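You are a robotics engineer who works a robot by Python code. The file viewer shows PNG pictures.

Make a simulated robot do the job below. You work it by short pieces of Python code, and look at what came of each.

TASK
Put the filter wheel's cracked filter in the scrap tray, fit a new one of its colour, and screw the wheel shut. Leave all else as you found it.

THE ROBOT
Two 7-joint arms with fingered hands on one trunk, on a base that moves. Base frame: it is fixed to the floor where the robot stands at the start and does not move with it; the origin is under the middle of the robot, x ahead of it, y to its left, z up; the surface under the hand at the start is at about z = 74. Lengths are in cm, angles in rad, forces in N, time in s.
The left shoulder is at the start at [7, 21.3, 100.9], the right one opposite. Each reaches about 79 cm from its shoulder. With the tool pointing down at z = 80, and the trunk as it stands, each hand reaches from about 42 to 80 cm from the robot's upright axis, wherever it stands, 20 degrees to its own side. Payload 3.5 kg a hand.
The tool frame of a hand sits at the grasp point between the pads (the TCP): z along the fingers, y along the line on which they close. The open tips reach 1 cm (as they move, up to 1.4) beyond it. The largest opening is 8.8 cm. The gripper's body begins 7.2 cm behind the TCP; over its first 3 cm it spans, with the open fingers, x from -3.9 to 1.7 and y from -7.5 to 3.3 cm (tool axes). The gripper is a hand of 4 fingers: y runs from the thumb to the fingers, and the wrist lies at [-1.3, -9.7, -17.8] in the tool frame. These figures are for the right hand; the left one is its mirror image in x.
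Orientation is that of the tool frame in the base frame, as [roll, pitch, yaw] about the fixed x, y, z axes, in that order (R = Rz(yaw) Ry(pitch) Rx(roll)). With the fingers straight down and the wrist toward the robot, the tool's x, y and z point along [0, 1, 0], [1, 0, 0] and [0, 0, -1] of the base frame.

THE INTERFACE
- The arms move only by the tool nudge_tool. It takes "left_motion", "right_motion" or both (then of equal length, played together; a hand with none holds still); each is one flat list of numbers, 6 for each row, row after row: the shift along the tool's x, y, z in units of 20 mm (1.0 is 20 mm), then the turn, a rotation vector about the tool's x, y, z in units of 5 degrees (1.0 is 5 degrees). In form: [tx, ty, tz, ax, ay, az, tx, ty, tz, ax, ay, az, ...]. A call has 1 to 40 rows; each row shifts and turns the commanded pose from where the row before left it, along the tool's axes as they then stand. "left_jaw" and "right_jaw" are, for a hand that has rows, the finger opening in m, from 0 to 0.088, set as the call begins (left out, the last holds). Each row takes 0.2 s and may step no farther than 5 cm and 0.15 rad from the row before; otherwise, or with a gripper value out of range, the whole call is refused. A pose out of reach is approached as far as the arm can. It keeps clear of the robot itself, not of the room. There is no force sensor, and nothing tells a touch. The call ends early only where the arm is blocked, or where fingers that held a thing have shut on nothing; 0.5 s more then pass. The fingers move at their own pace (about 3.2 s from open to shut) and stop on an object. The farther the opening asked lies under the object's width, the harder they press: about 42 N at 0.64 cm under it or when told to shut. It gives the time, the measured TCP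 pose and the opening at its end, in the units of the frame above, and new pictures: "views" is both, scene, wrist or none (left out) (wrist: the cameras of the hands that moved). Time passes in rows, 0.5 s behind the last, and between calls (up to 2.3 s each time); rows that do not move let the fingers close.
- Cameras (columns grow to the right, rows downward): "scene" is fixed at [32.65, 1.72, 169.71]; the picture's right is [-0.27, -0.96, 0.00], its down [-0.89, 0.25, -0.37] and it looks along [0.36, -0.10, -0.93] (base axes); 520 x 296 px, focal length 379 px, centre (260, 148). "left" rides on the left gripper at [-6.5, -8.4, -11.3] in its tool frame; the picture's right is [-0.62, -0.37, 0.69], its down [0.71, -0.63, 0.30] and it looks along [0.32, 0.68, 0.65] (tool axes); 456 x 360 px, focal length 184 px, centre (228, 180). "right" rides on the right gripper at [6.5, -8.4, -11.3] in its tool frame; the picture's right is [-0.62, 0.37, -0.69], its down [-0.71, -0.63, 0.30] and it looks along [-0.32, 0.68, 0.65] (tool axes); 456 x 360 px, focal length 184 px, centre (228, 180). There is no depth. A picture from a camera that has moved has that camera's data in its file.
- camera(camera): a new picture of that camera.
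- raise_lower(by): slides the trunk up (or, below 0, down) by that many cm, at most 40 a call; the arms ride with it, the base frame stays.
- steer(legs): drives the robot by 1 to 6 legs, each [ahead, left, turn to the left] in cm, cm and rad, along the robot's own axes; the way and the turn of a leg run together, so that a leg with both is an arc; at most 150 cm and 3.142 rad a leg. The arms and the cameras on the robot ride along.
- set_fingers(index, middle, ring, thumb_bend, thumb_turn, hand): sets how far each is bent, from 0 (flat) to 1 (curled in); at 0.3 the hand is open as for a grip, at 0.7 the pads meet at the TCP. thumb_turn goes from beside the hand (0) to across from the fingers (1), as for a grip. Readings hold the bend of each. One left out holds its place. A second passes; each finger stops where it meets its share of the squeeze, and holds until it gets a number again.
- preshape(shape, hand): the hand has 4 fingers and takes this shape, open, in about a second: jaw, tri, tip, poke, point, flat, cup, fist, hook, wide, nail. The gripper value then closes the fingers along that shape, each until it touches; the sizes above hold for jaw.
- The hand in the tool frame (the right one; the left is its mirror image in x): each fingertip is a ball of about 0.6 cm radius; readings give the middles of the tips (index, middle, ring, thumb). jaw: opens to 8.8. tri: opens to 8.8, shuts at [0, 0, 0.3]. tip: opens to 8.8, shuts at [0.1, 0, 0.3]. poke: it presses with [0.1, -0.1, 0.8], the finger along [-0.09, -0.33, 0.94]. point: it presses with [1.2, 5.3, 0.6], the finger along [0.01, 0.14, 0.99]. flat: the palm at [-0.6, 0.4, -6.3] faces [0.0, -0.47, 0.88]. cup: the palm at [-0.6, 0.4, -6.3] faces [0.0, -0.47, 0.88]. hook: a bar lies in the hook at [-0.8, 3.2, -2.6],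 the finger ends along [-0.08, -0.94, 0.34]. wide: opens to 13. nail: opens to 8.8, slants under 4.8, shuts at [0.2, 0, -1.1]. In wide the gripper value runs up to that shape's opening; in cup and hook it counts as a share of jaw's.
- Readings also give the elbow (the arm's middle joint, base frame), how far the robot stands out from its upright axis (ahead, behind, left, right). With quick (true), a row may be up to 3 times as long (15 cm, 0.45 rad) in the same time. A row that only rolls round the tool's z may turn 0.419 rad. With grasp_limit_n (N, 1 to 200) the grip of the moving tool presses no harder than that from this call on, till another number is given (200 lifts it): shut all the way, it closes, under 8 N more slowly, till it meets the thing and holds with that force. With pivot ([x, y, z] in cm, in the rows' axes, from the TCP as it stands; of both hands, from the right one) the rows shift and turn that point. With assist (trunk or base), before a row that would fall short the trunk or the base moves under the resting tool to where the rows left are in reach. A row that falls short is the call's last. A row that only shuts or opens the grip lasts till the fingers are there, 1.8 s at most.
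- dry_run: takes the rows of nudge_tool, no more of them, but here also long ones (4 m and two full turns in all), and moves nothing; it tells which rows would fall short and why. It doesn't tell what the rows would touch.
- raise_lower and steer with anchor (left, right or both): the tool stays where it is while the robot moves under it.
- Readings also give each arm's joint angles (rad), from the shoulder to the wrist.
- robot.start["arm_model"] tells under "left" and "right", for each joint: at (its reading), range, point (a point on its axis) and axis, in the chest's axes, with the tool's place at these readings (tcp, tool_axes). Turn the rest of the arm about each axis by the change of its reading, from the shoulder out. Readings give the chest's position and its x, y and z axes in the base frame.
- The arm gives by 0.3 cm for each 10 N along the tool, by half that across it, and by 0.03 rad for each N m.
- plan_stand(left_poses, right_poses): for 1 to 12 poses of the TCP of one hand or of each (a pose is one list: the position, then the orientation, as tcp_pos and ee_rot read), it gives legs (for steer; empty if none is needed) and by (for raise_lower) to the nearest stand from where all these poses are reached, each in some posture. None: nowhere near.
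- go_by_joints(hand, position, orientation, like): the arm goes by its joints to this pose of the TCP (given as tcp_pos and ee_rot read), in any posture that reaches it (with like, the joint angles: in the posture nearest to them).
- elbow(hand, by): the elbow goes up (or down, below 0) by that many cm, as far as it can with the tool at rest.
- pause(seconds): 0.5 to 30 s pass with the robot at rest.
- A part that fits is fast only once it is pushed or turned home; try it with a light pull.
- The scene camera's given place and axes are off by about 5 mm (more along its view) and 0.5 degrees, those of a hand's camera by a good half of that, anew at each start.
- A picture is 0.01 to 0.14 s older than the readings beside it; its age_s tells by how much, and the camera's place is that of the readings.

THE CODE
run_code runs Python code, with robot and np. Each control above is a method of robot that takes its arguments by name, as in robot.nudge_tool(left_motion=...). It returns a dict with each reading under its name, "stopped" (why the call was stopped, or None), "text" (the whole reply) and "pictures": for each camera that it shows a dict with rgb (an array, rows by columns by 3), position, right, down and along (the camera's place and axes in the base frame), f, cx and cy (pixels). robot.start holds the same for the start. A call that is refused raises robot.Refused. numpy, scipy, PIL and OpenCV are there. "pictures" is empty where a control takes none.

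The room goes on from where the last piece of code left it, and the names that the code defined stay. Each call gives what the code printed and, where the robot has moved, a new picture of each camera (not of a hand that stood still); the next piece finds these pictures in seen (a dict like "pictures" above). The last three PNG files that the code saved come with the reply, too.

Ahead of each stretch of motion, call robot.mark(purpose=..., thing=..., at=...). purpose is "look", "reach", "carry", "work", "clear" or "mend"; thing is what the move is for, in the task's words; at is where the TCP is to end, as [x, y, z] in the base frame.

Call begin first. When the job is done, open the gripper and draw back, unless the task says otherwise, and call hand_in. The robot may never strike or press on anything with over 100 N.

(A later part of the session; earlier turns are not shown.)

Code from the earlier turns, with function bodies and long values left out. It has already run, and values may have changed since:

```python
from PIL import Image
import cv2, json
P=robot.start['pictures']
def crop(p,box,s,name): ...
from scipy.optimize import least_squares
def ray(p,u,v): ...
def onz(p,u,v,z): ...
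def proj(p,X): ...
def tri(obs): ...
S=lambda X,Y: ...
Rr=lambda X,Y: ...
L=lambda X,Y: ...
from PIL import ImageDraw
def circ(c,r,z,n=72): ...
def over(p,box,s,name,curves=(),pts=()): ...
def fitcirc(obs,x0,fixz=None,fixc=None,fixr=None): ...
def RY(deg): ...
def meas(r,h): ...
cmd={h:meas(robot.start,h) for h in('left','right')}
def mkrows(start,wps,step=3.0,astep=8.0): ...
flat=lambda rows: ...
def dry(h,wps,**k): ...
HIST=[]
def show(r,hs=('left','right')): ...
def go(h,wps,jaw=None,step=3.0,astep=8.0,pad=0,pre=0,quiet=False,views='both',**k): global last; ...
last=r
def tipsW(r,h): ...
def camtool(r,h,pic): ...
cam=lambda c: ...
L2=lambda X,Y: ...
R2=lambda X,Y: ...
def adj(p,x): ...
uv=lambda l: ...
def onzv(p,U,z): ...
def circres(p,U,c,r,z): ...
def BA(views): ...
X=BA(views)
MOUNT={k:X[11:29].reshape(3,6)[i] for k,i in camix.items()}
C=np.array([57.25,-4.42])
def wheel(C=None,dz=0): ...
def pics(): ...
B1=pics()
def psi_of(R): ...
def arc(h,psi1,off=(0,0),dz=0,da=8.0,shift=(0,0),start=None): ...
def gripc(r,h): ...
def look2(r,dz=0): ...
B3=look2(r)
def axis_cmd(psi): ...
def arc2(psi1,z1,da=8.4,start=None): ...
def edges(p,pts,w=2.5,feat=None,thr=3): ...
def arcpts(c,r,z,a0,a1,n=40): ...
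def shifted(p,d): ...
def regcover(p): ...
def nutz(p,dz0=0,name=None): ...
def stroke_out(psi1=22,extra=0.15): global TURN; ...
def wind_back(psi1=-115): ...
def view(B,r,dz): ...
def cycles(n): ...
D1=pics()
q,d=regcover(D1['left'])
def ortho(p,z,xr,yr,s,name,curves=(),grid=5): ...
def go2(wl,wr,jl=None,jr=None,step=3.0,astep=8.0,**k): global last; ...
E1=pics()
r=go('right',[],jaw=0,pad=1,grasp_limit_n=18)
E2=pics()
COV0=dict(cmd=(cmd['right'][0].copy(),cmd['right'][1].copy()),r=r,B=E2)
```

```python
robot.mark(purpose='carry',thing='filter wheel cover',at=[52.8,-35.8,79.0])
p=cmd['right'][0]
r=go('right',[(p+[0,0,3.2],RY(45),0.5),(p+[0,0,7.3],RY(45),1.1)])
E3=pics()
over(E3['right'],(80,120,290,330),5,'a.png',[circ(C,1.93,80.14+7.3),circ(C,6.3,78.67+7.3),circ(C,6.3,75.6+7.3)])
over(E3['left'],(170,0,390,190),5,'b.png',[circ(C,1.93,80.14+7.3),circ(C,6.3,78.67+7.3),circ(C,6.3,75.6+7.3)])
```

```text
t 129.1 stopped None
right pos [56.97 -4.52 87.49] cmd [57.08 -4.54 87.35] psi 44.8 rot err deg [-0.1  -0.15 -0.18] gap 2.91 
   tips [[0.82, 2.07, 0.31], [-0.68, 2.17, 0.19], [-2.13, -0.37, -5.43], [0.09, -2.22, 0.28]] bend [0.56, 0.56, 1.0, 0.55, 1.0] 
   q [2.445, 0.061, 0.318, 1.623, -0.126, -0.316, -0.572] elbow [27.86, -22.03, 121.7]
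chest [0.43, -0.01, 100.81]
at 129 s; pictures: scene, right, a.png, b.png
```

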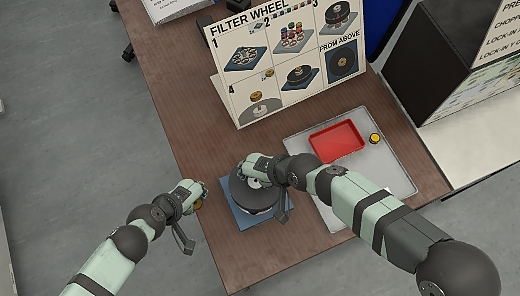

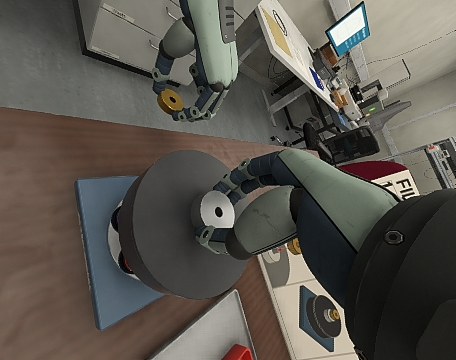

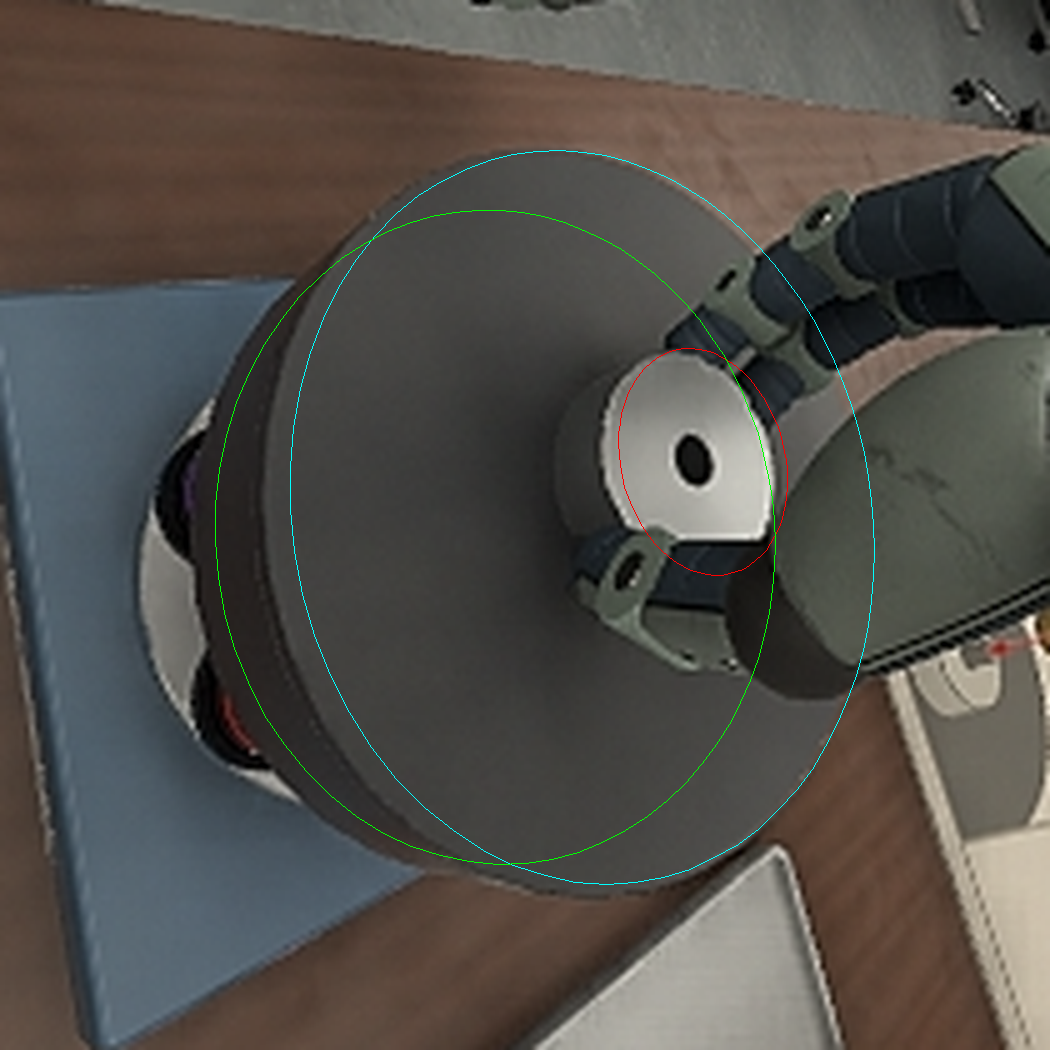

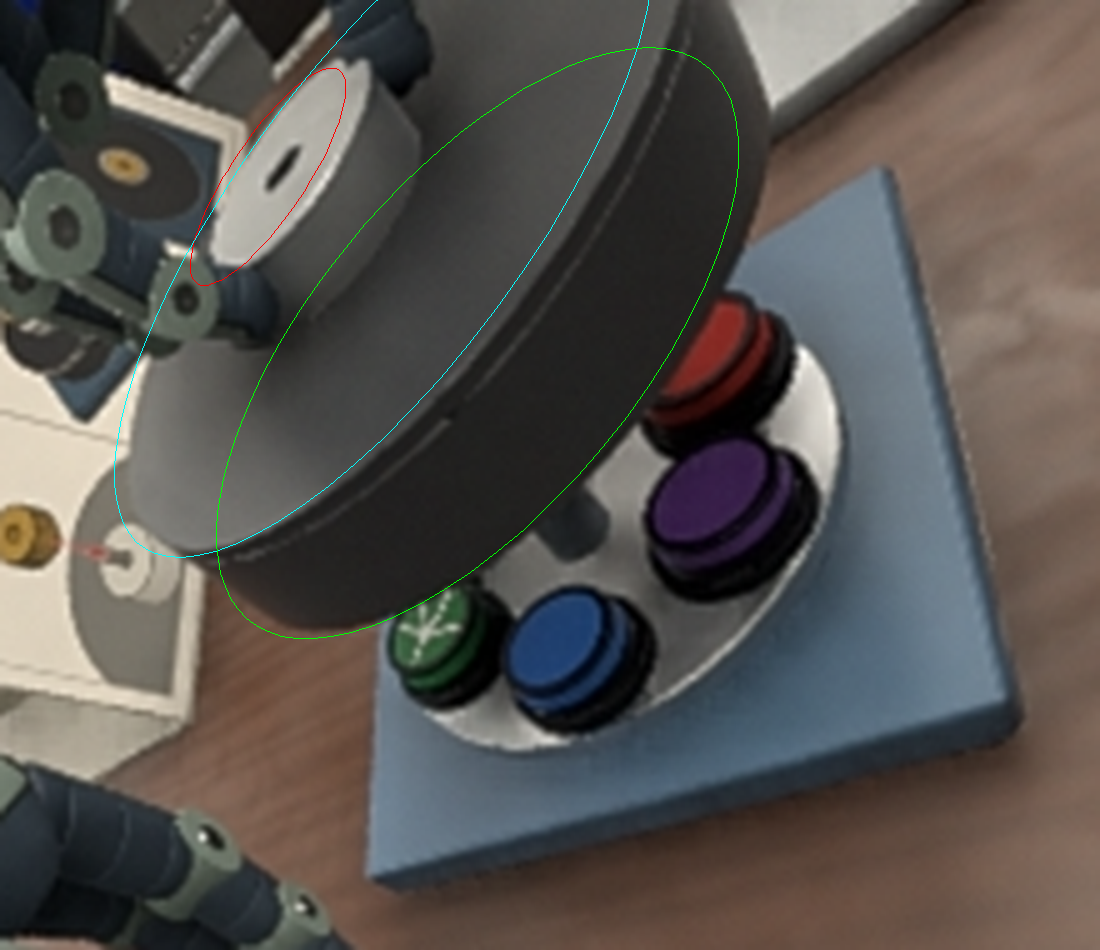

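```python
crop(B3['left'],(165,25,330,205),6,'a.png')
crop(B1['left'],(160,90,260,200),10,'b.png')
crop(D1['scene'],(275,95,425,225),7,'c.png')
```

```text
at 129 s; pictures: a.png, b.png, c.png
```

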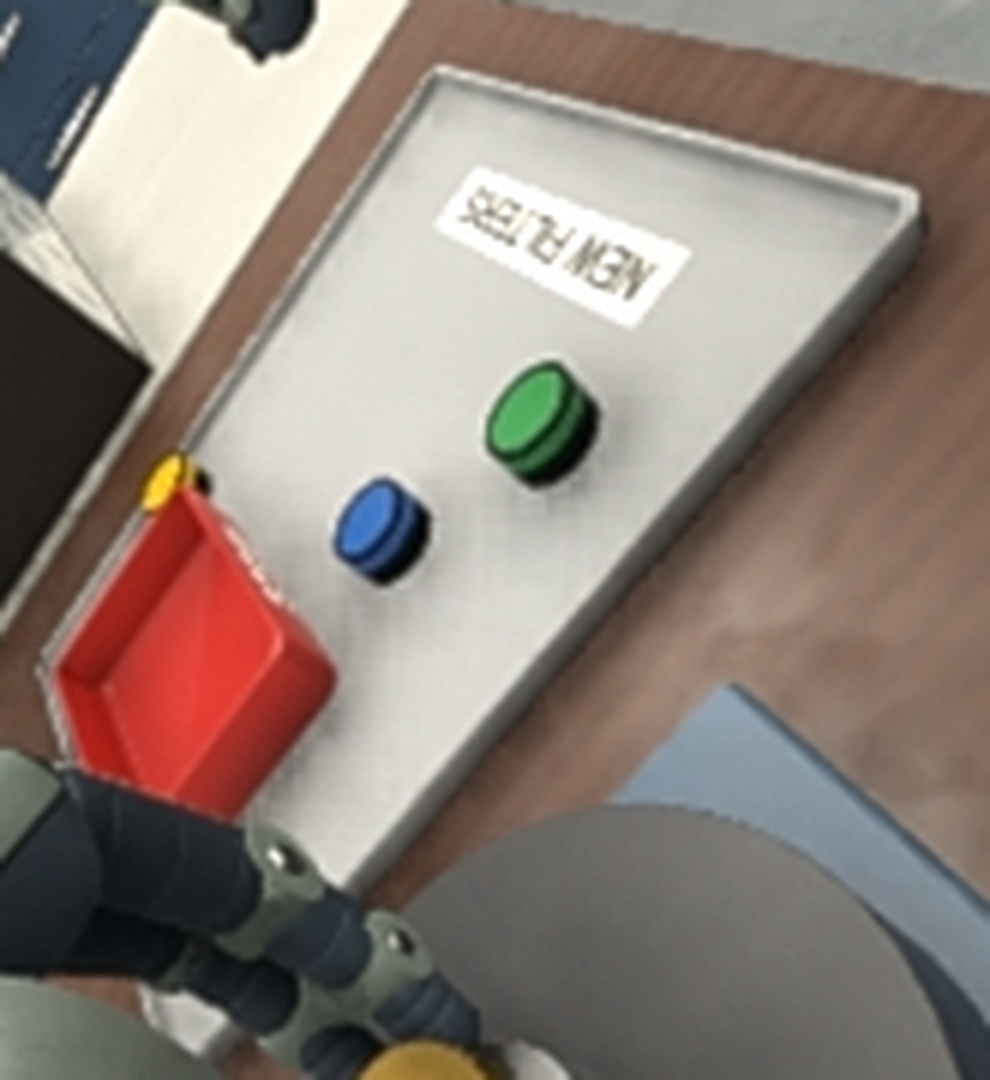

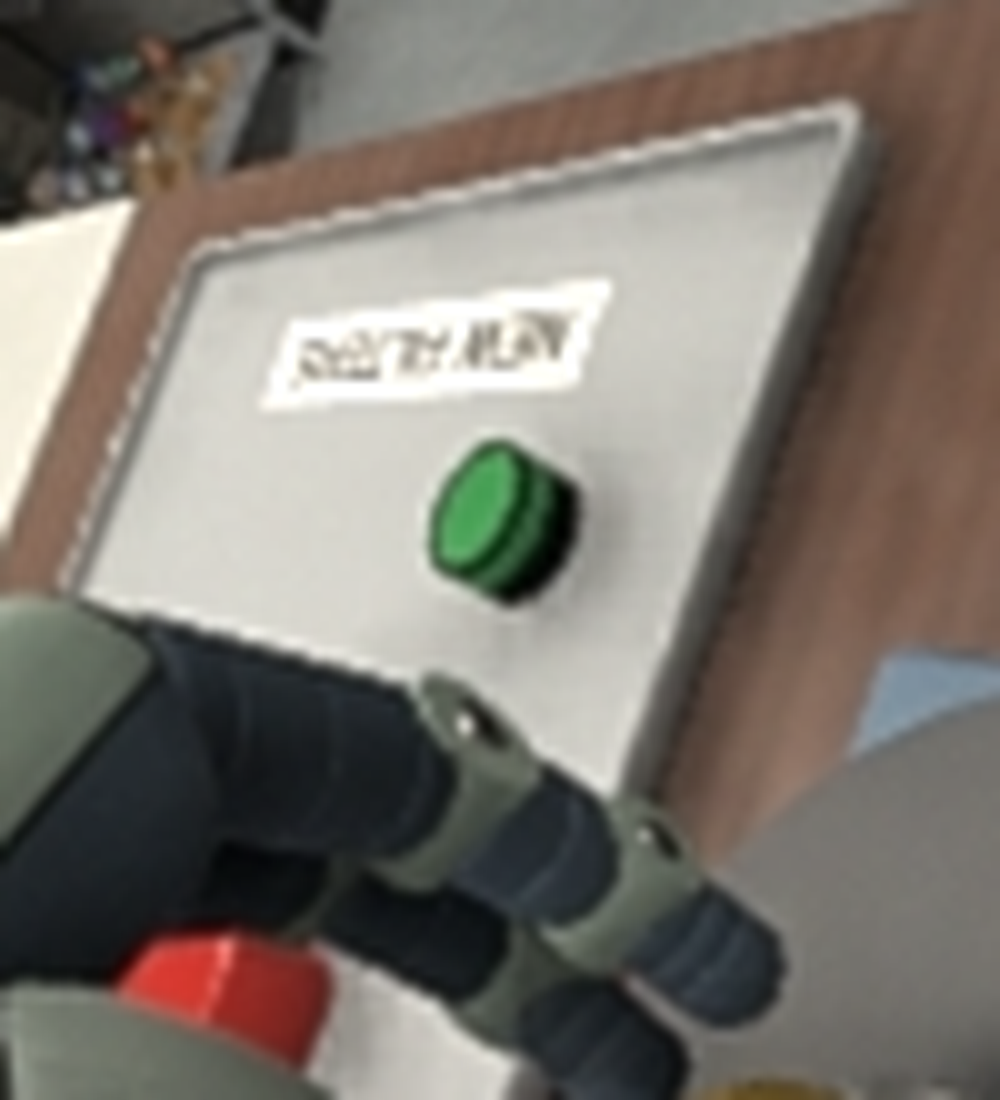

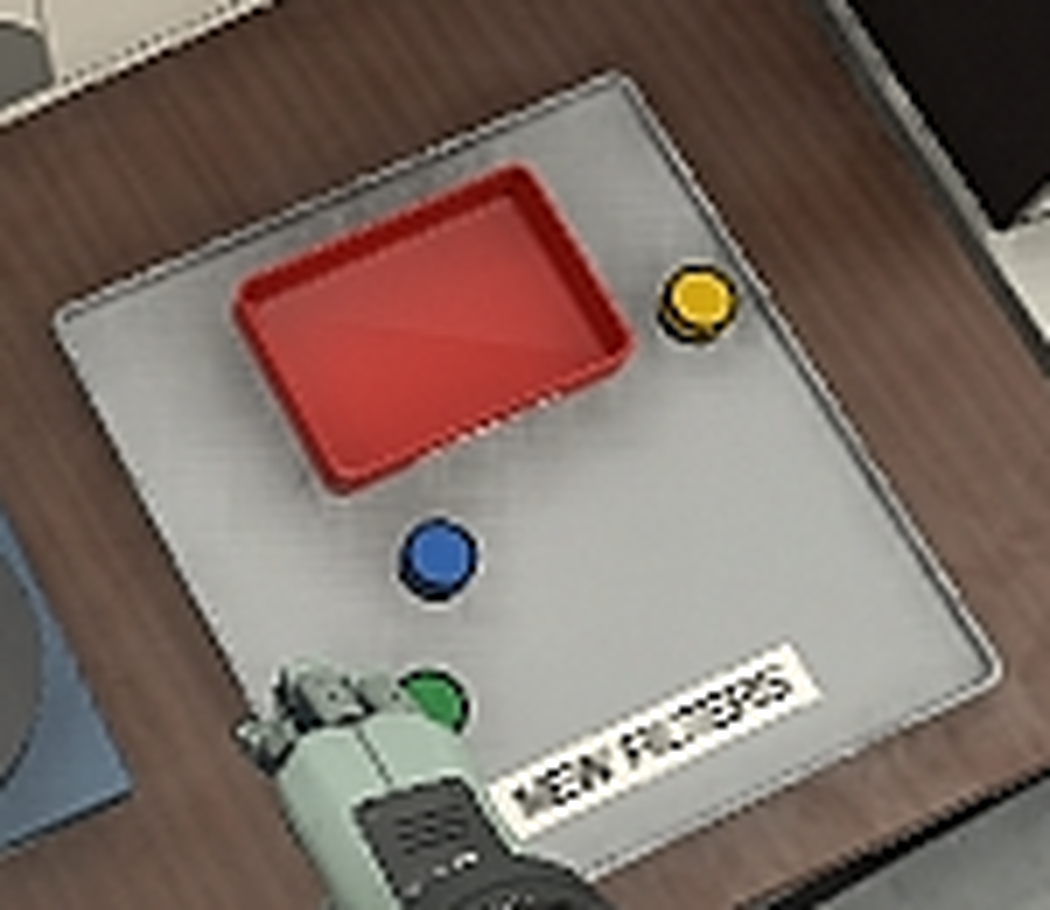

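```python
b3=regcover(B3['left'])[0];b1=regcover(B1['left'])[0];pr=regcover(adj(P['right'],MOUNT['right']))[0];sc=D1['scene']
a_=lambda X,Y:(b3,165+X/6,25+Y/6);b_=lambda X,Y:(b1,160+X/10,90+Y/10);s_=lambda X,Y:(sc,275+X/7,95+Y/7);r_=lambda X,Y:(pr,170+X/6,130+Y/6)
print('label far-right',tri([a_(433,228),b_(260,411),s_(789,645),r_(516,905)]))
print('label near-right',tri([a_(478,165),b_(292,322),s_(822,695),r_(505,985)]))
print('label near-left',tri([a_(692,250),b_(612,280),s_(523,838)]))
print('green',tri([a_(529,410),b_(478,508),s_(433,703),r_(281,601)]))
print('blue',tri([a_(367,520),s_(440,555),r_(395,512)]))
print('red near-left',tri([a_(283,632),s_(337,495)]),'near-right',tri([a_(187,487),s_(636,348)]),'far-right',tri([a_(53,668),s_(522,160)]))
print('tray near-right',tri([a_(436,67),b_(198,248),s_(1002,675),r_(622,1122)]))
# cover skirt bottom, table
for nm,p in[('D1L',D1['left']),('E1R',E1['right']),('PR',adj(P['right'],MOUNT['right']))]:
    q=regcover(p)[0];v=q['position'][:2]-C;az=np.degrees(np.arctan2(v[1],v[0]))
    E=edges(q,arcpts(C,6.3,75.7,az-45,az+45),2.5)
    print(nm,'skirt',least_squares(lambda x:circres(q,E,C,6.3,x[0]),[75.7],loss='cauchy',f_scale=.3).x)
```

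```text
label far-right (array([ 49.94, -38.21,  74.  ]), [0.03, 0.08, 0.12, 0.1])
label near-right (array([ 47.68, -38.61,  74.02]), [0.05, 0.03, 0.07, 0.12])
label near-left (array([ 45.62, -25.99,  73.84]), [0.04, 0.07, 0.11])
green (array([ 50.97, -24.05,  75.49]), [0.08, 0.06, 0.11, 0.1])
blue (array([ 56.27, -26.28,  75.59]), [0.06, 0.02, 0.06])
red near-left (array([ 59.16, -22.95,  77.18]), [0.08, 0.08]) near-right (array([ 61.85, -36.2 ,  76.12]), [0.08, 0.08]) far-right (array([ 70.33, -34.68,  76.57]), [0.08, 0.08])
tray near-right (array([ 46.47, -44.97,  74.64]), [0.05, 0.13, 0.07, 0.11])
D1L skirt [75.6399333]
E1R skirt [75.61276074]
PR skirt [75.63103935]
at 129 s; pictures: none, as the robot has not moved
```

```python
w=[([55.5,-18,87.0],RY(33),3),([53.4,-34,83.5],RY(17),3),([53.1,-36.2,81.5],RY(15),1.6),([53.1,-36.2,79.8],RY(15),0.9)]
print(dry('right',w)[0]['text'])
robot.mark(purpose='carry',thing='filter wheel cover',at=[53.1,-36.2,78.5])
r=go('right',w)
E4=pics()
crop(E4['right'],(20,60,320,360),4,'a.png')
crop(E4['left'],(220,25,385,185),7,'b.png')
crop(E4['scene'],(215,150,305,235),12,'c.png')
```

```text
every row is in reach
right fingertips at the last pose, as now bent (base frame): [[54.9, -34.9, 79.5], [55.3, -36.4, 79.5], [53.2, -38.4, 85.3], [50.9, -36.7, 79.6]]
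t 133.1 stopped None
right pos [ 53.   -36.25  79.89] cmd [ 53.1 -36.2  79.8] psi 15.2 rot err deg [0.07 0.17 0.2 ] gap 2.81 
   tips [[0.82, 2.07, 0.31], [-0.81, 1.97, 0.31], [-2.17, -0.29, -5.54], [0.09, -2.22, 0.28]] bend [0.56, 0.57, 1.0, 0.55, 1.0] 
   q [2.524, 0.578, -0.197, 1.792, -0.147, -0.138, -0.808] elbow [23.64, -37.91, 119.24]
chest [0.35, -0.02, 100.81]
at 133 s; pictures: scene, right, a.png, b.png, c.png
```

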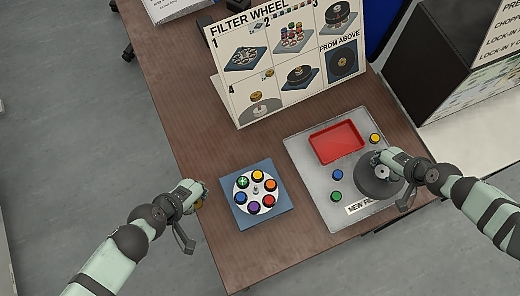

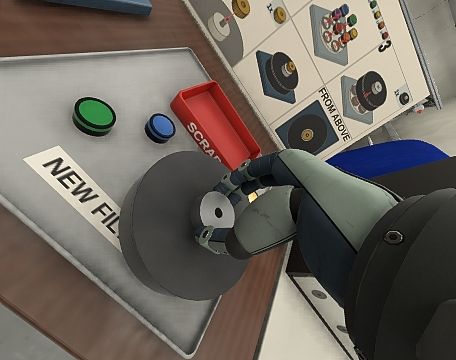

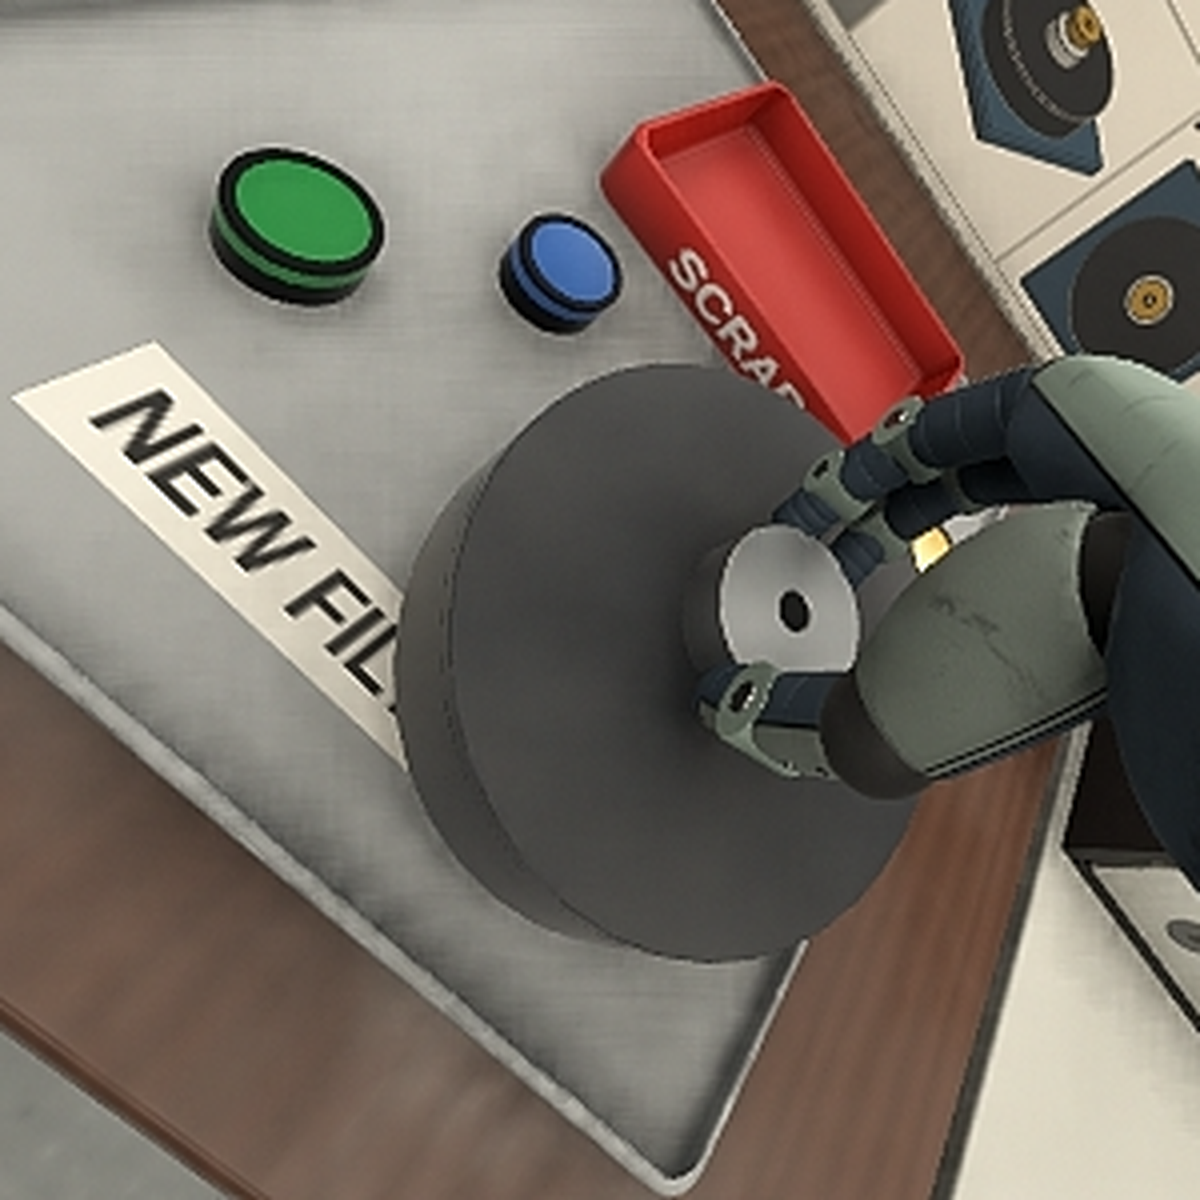

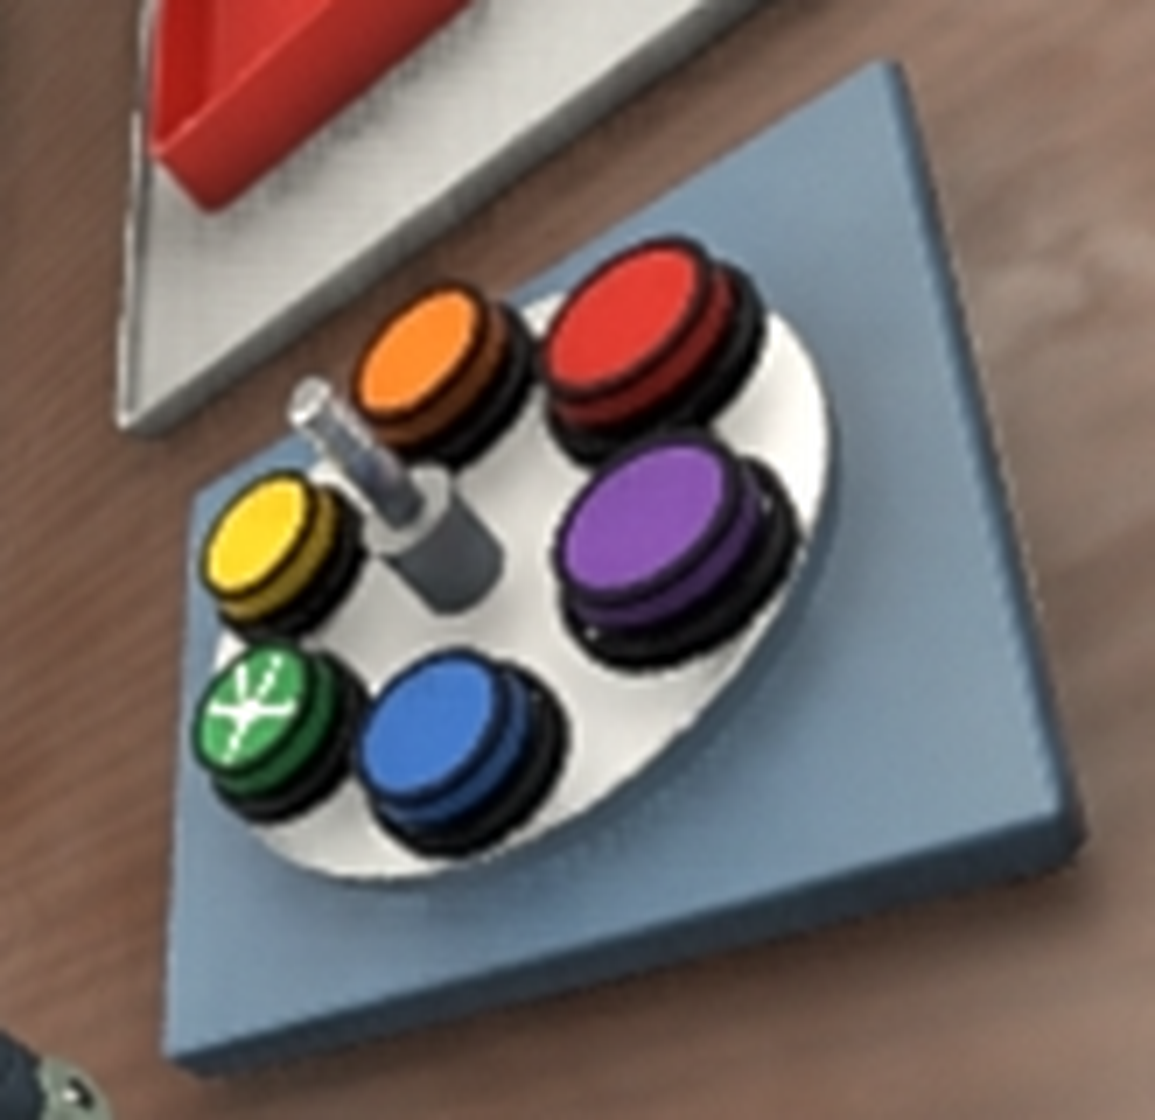

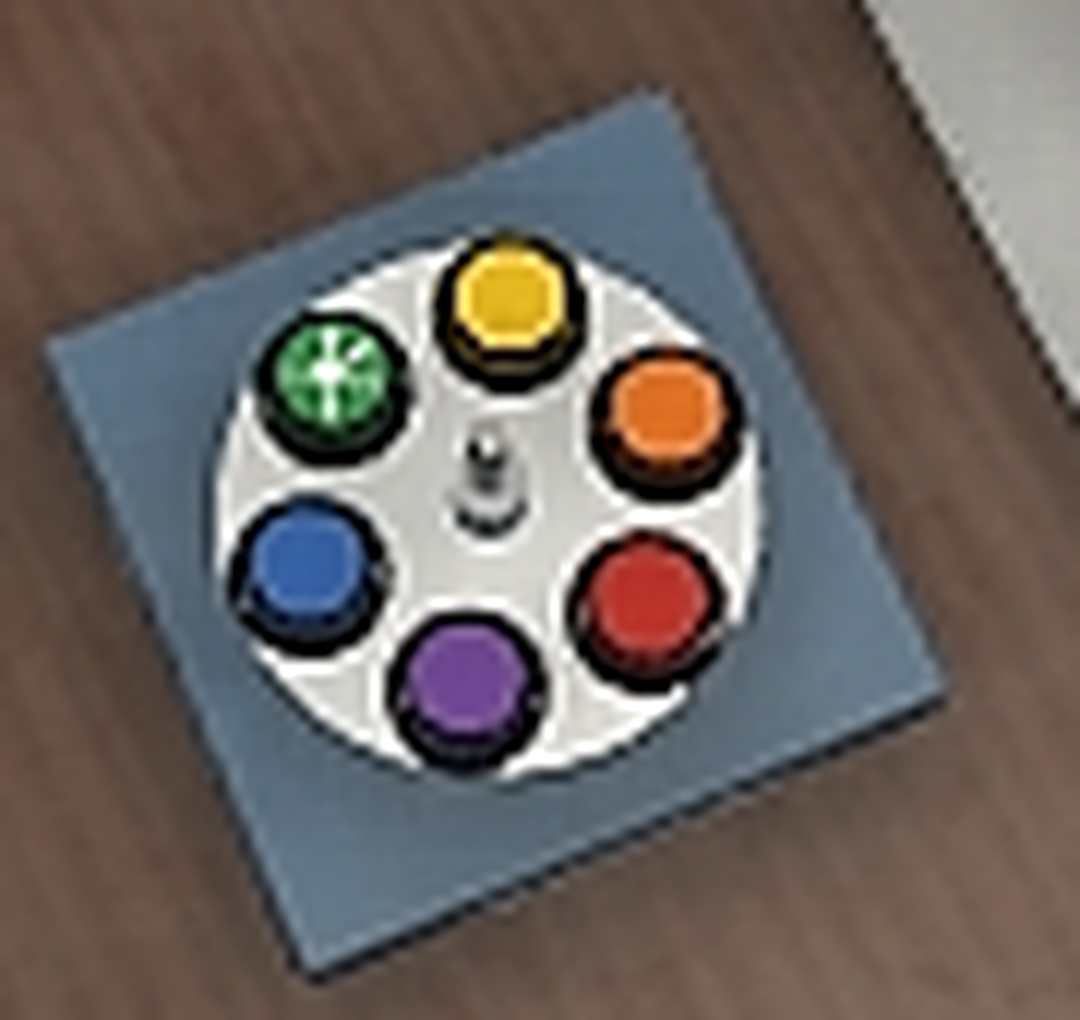

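```python
e_=lambda X,Y:(E4['right'],20+X/4,60+Y/4)
print('label near-left',tri([a_(692,250),b_(612,280),s_(523,838),e_(10,397)]))
print('label far-left',tri([a_(632,329),b_(580,385),e_(156,340)]))
print('green',tri([a_(529,410),b_(478,508),s_(433,703),r_(281,601),e_(304,212)]))
print('blue',tri([a_(367,520),s_(440,555),r_(395,512),e_(572,262)]))
print('red near-left',tri([a_(283,632),s_(337,495),e_(637,125)]),'far-left',tri([s_(231,295),e_(782,80)]),'far-right',tri([a_(53,668),s_(522,160),e_(968,362)]))
print('tray near-right',tri([a_(436,67),b_(198,248),s_(1002,675),r_(622,1122),e_(675,1192)]))
print('label width at z',[(z,np.linalg.norm(onz(*e_(10,397),z)-onz(*e_(675,1192),z+.7)).round(2)) for z in(73.8,74,74.2)])
# register left & scene on plate corners
th=X[10];hw=X[9];zp=X[8]
COR=np.array([[C[0]+hw*2**.5*np.cos(th+np.pi/4+i*np.pi/2),C[1]+hw*2**.5*np.sin(th+np.pi/4+i*np.pi/2),zp] for i in range(4)])
def regpts(p,XU,sp=.3,sr=.2):
    f=lambda x:np.r_[np.concatenate([(proj(adj(p,x),a)[0]-np.array(u))/.3 for a,u in XU]),x[:3]/sp,x[3:]/sr]
    rr=least_squares(f,np.zeros(6));print('reg',rr.x.round(2),(rr.fun[:-6]*.3).round(1));return adj(p,rr.x)
l_=lambda X,Y:(220+X/7,25+Y/7);c_=lambda X,Y:(215+X/12,150+Y/12)
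ST=np.r_[C,81.35]
L4=regpts(E4['left'],[(COR[0],l_(162,1052)),(COR[1],l_(1063,803)),(COR[2],l_(886,58)),(COR[3],l_(195,497)),(ST,l_(308,402))])
S4=regpts(E4['scene'],[(COR[0],c_(45,345)),(COR[1],c_(312,968)),(COR[2],c_(947,690)),(COR[3],c_(663,88)),(ST,c_(488,437))])
F={}
for n,l,s in[('green',(254,709),(332,374)),('blue',(432,725),(306,562)),('purple',(646,517),(466,678)),('red',(625,318),(648,598)),('orange',(421,352),(668,410)),('yellow',(258,536),(511,296))]:
    F[n]=tri([(L4,*l_(*l)),(S4,*c_(*s))]);d=F[n][0][:2]-C;print(n,F[n],np.linalg.norm(d).round(2),np.degrees(np.arctan2(d[1],d[0])).round(1))
print(np.mean([f[0] for f in F.values()],0))
```

```text
label near-left (array([ 45.65, -25.71,  74.08]), [0.07, 0.1, 0.25, 0.16])
label far-left (array([ 47.86, -25.13,  74.05]), [0.05, 0.09, 0.09])
green (array([ 50.96, -23.96,  75.59]), [0.1, 0.07, 0.16, 0.03, 0.1])
blue (array([ 56.29, -26.27,  75.64]), [0.1, 0.04, 0.02, 0.11])
red near-left (array([ 59.42, -23.3 ,  77.02]), [0.06, 0.39, 0.45]) far-left (array([ 68.04, -22.03,  76.96]), [0.29, 0.29]) far-right (array([ 70.33, -34.65,  76.77]), [0.22, 0.08, 0.26])
tray near-right (array([ 46.48, -45.  ,  74.64]), [0.06, 0.15, 0.06, 0.1, 0.06])
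label width at z [(73.8, np.float64(19.77)), (74, np.float64(19.54)), (74.2, np.float64(19.31))]
reg [ 0.05  0.01 -0.1   0.1   0.03  0.01] [ 0.7  0.3 -0.3  0.6 -0.2 -0.1 -0.   0.3  0.1 -1. ]
reg [-0.01 -0.02 -0.02 -0.02 -0.01 -0.01] [ 0.1  0.  -0.3  0.1  0.2 -0.3 -0.1  0.2  0.1 -0. ]
green (array([60.43, -1.83, 77.87]), [0.0, 0.0]) 4.1 39.2
blue (array([56.61, -0.3 , 77.92]), [0.03, 0.03]) 4.17 98.8
purple (array([53.4 , -2.84, 77.92]), [0.01, 0.01]) 4.16 157.7
red (array([53.99, -6.9 , 77.89]), [0.02, 0.02]) 4.1 -142.7
orange (array([57.75, -8.42, 77.91]), [0.01, 0.01]) 4.03 -82.9
yellow (array([61.07, -5.92, 77.84]), [0.01, 0.01]) 4.1 -21.4
[57.20833333 -4.36833333 77.89166667]
at 133 s; pictures: none, as the robot has not moved
```

```python
r=go('right',[([53.1,-36.2,78.8],RY(15),0.5),([53.1,-36.2,78.35],RY(15),0.23)],quiet=True)
show(r,('right',));E5=pics()
def plane(p,o,ex,ey,xr,yr,s,name):
    xs=np.arange(xr[0],xr[1],1/s);ys=np.arange(yr[0],yr[1],1/s);A,Bb=np.meshgrid(xs,ys)
    U=proj(p,o+A.reshape(-1,1)*ex+Bb.reshape(-1,1)*ey).reshape(*A.shape,2).astype(np.float32)-.5
    im=Image.fromarray(cv2.remap(np.asarray(p['rgb']).astype(np.uint8),U[...,0],U[...,1],cv2.INTER_CUBIC));d=ImageDraw.Draw(im)
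    for x in range(xr[0],xr[1]):
        for y in range(yr[0],yr[1]):
            a,b=(x-xr[0])*s,(y-yr[0])*s;d.ellipse([a-1.5,b-1.5,a+1.5,b+1.5],fill='yellow');d.text((a+2,2),str(x),fill='yellow');d.text((2,b+2),str(y),fill='yellow')
    im.save(name)
p_,R_=meas(HIST[3],'left');print(psi_of(R_))
plane(B3['right'],p_,R_[:,1],R_[:,2],(-7,8),(-9,3),65,'a.png')
p_,R_=meas(COV0['r'],'right')
plane(regcover(E2['left'])[0],p_,R_[:,1],R_[:,2],(-7,8),(-9,3),65,'b.png')
crop(E5['right'],(20,60,320,360),3.5,'c.png')
```

```text
t 134.2 stopped None
right pos [ 53.05 -36.21  78.82] cmd [ 53.1  -36.2   78.35] psi 15.3 rot err deg [-0.01  0.03  0.25] gap 2.76 
   tips [[0.84, 2.01, 0.3], [-0.81, 1.97, 0.31], [-2.17, -0.29, -5.54], [-0.1, -2.19, 0.25]] bend [0.57, 0.57, 1.0, 0.56, 1.0] 
   q [2.487, 0.588, -0.192, 1.785, -0.161, -0.112, -0.819] elbow [23.98, -38.05, 118.55]
chest [0.35, -0.15, 101.01]
-80.2599912395836
at 134 s; pictures: scene, right, a.png, b.png, c.png
```

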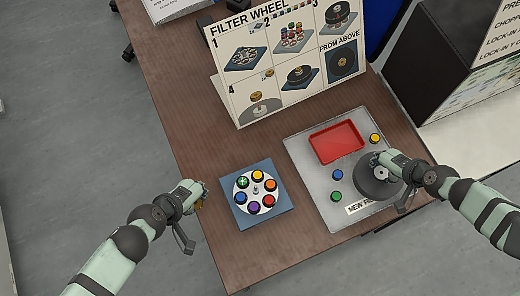

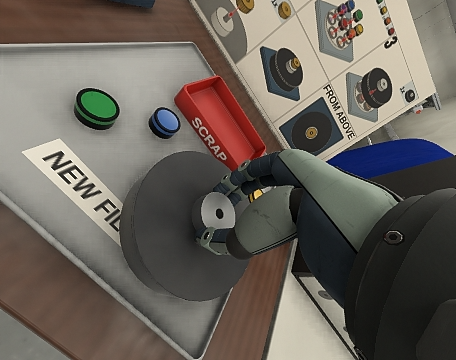

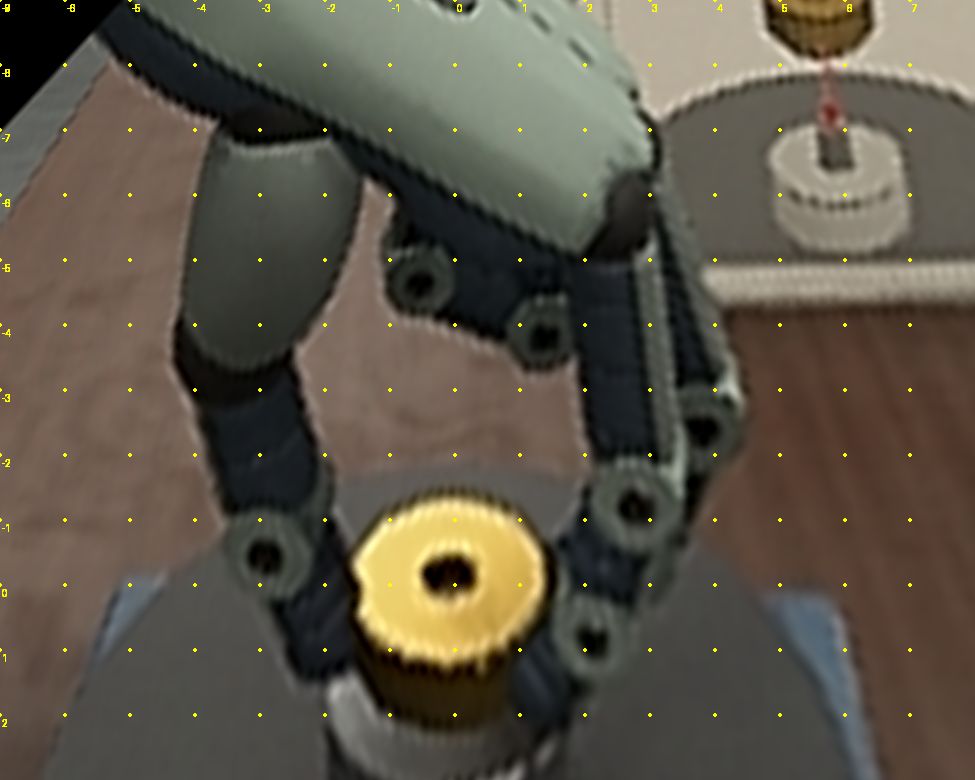

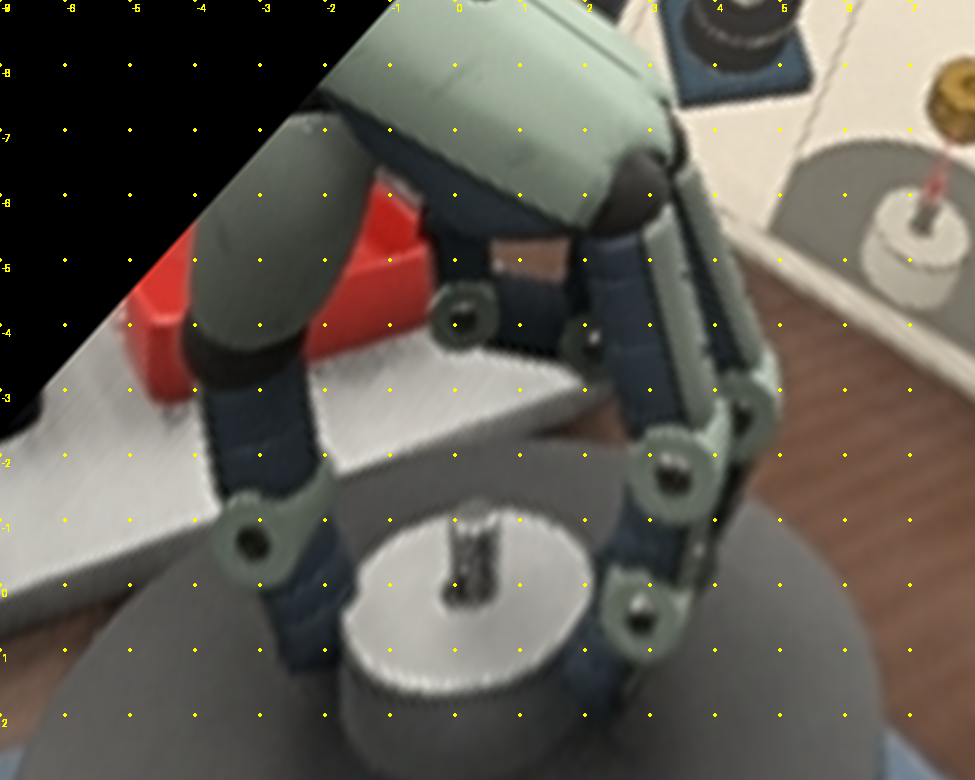

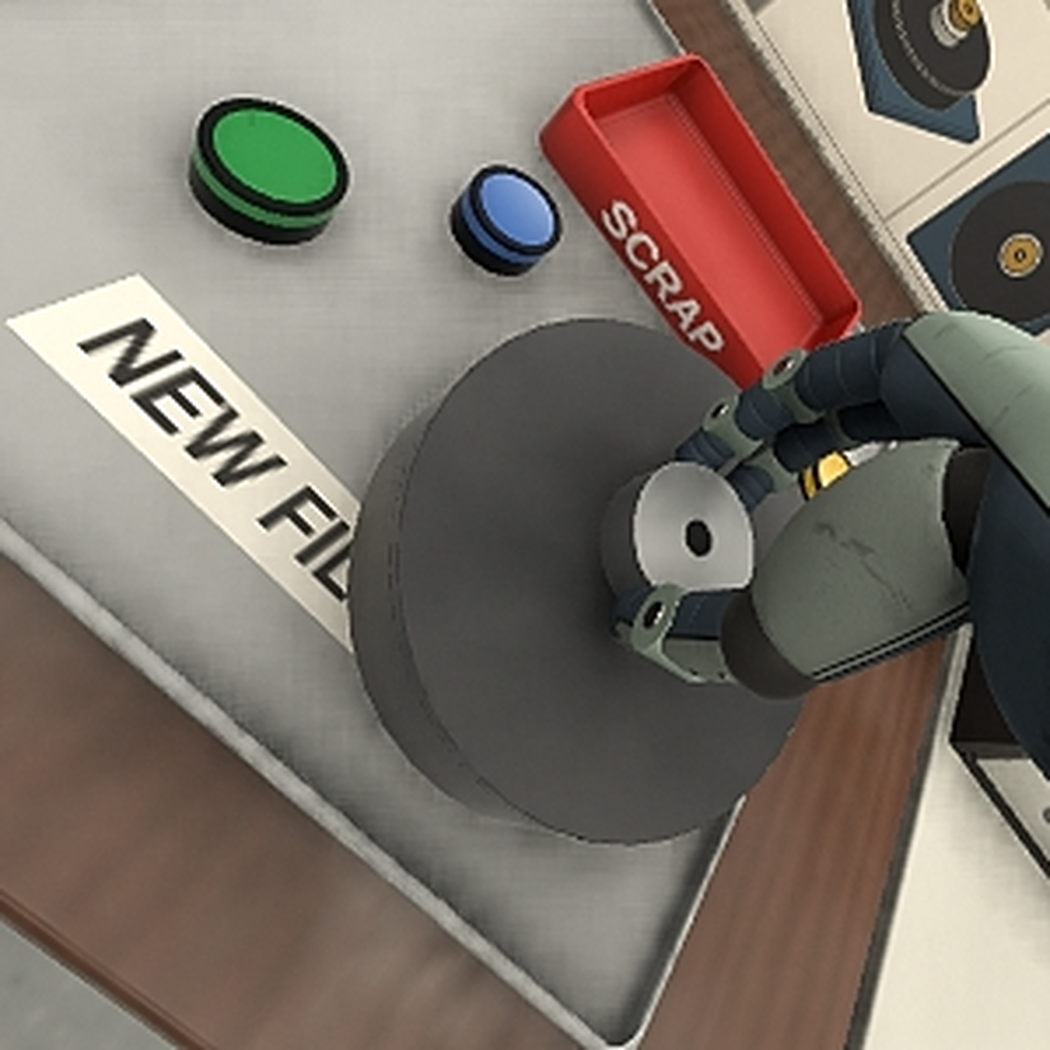

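```python
p_,R_=meas(HIST[3],'left')
def thumbpt(y,z,u,v):
    U=proj(B3['right'],p_+R_@[0,y,z])[0];Xp,res=tri([(B3['right'],*U),(B3['left'],u,v)]);return (R_.T@(Xp-p_)).round(2),res
print('mcp',thumbpt(-3.4,-3.65,180+270/8,150+755/8))
print('ip screw',thumbpt(-2.92,-0.45,180+532/8,150+663/8))
print('tip',thumbpt(-2.0,0.65,180+568/8,150+650/8))
G=C+4.11*np.array([np.cos(np.radians(38.1)),np.sin(np.radians(38.1))]);print(G)
cv=[]
for k in range(6):
    a=np.radians(38.1+60*k);c=C+4.11*np.array([np.cos(a),np.sin(a)]);cv+=[circ(c,1.4,77.89),circ(c,1.7,76.35)]
over(L4,(240,55,345,160),11,'a.png',cv+[circ(C,.8,78.2),circ(C,.8,76.3),circ(C,5.85,76.3),circ(C,.4,81.35)])
gR=[e_(*q) for q in[(218,190),(235,158),(275,148),(330,163),(372,198),(385,235),(365,266),(320,276),(265,258),(228,222)]]
print(fitcirc(gR,[51,-24,75.6,1.4],fixz=75.6),fitcirc(gR,[51,-24,75.6,1.4],fixz=75.9))
g=fitcirc(gR,[51,-24,75.6,1.4],fixz=75.8)[0]
over(E4['right'],(65,88,125,145),18,'b.png',[circ(g,g[3],75.8),circ(g,g[3],74.3),circ(g,g[3],74.2),circ(g,1.2,75.8)])
```

```text
mcp (array([-0.3 , -3.33, -3.87]), [0.02, 0.02])
ip screw (array([-1.01, -2.74, -1.3 ]), [0.02, 0.02])
tip (array([-0.46, -1.96,  0.27]), [0.02, 0.02])
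[60.48430294 -1.88398255]
(array([ 51.09, -23.88,  75.6 ,   1.44]), np.float64(0.03)) (array([ 50.94, -24.04,  75.9 ,   1.41]), np.float64(0.03))
at 134 s; pictures: a.png, b.png
```

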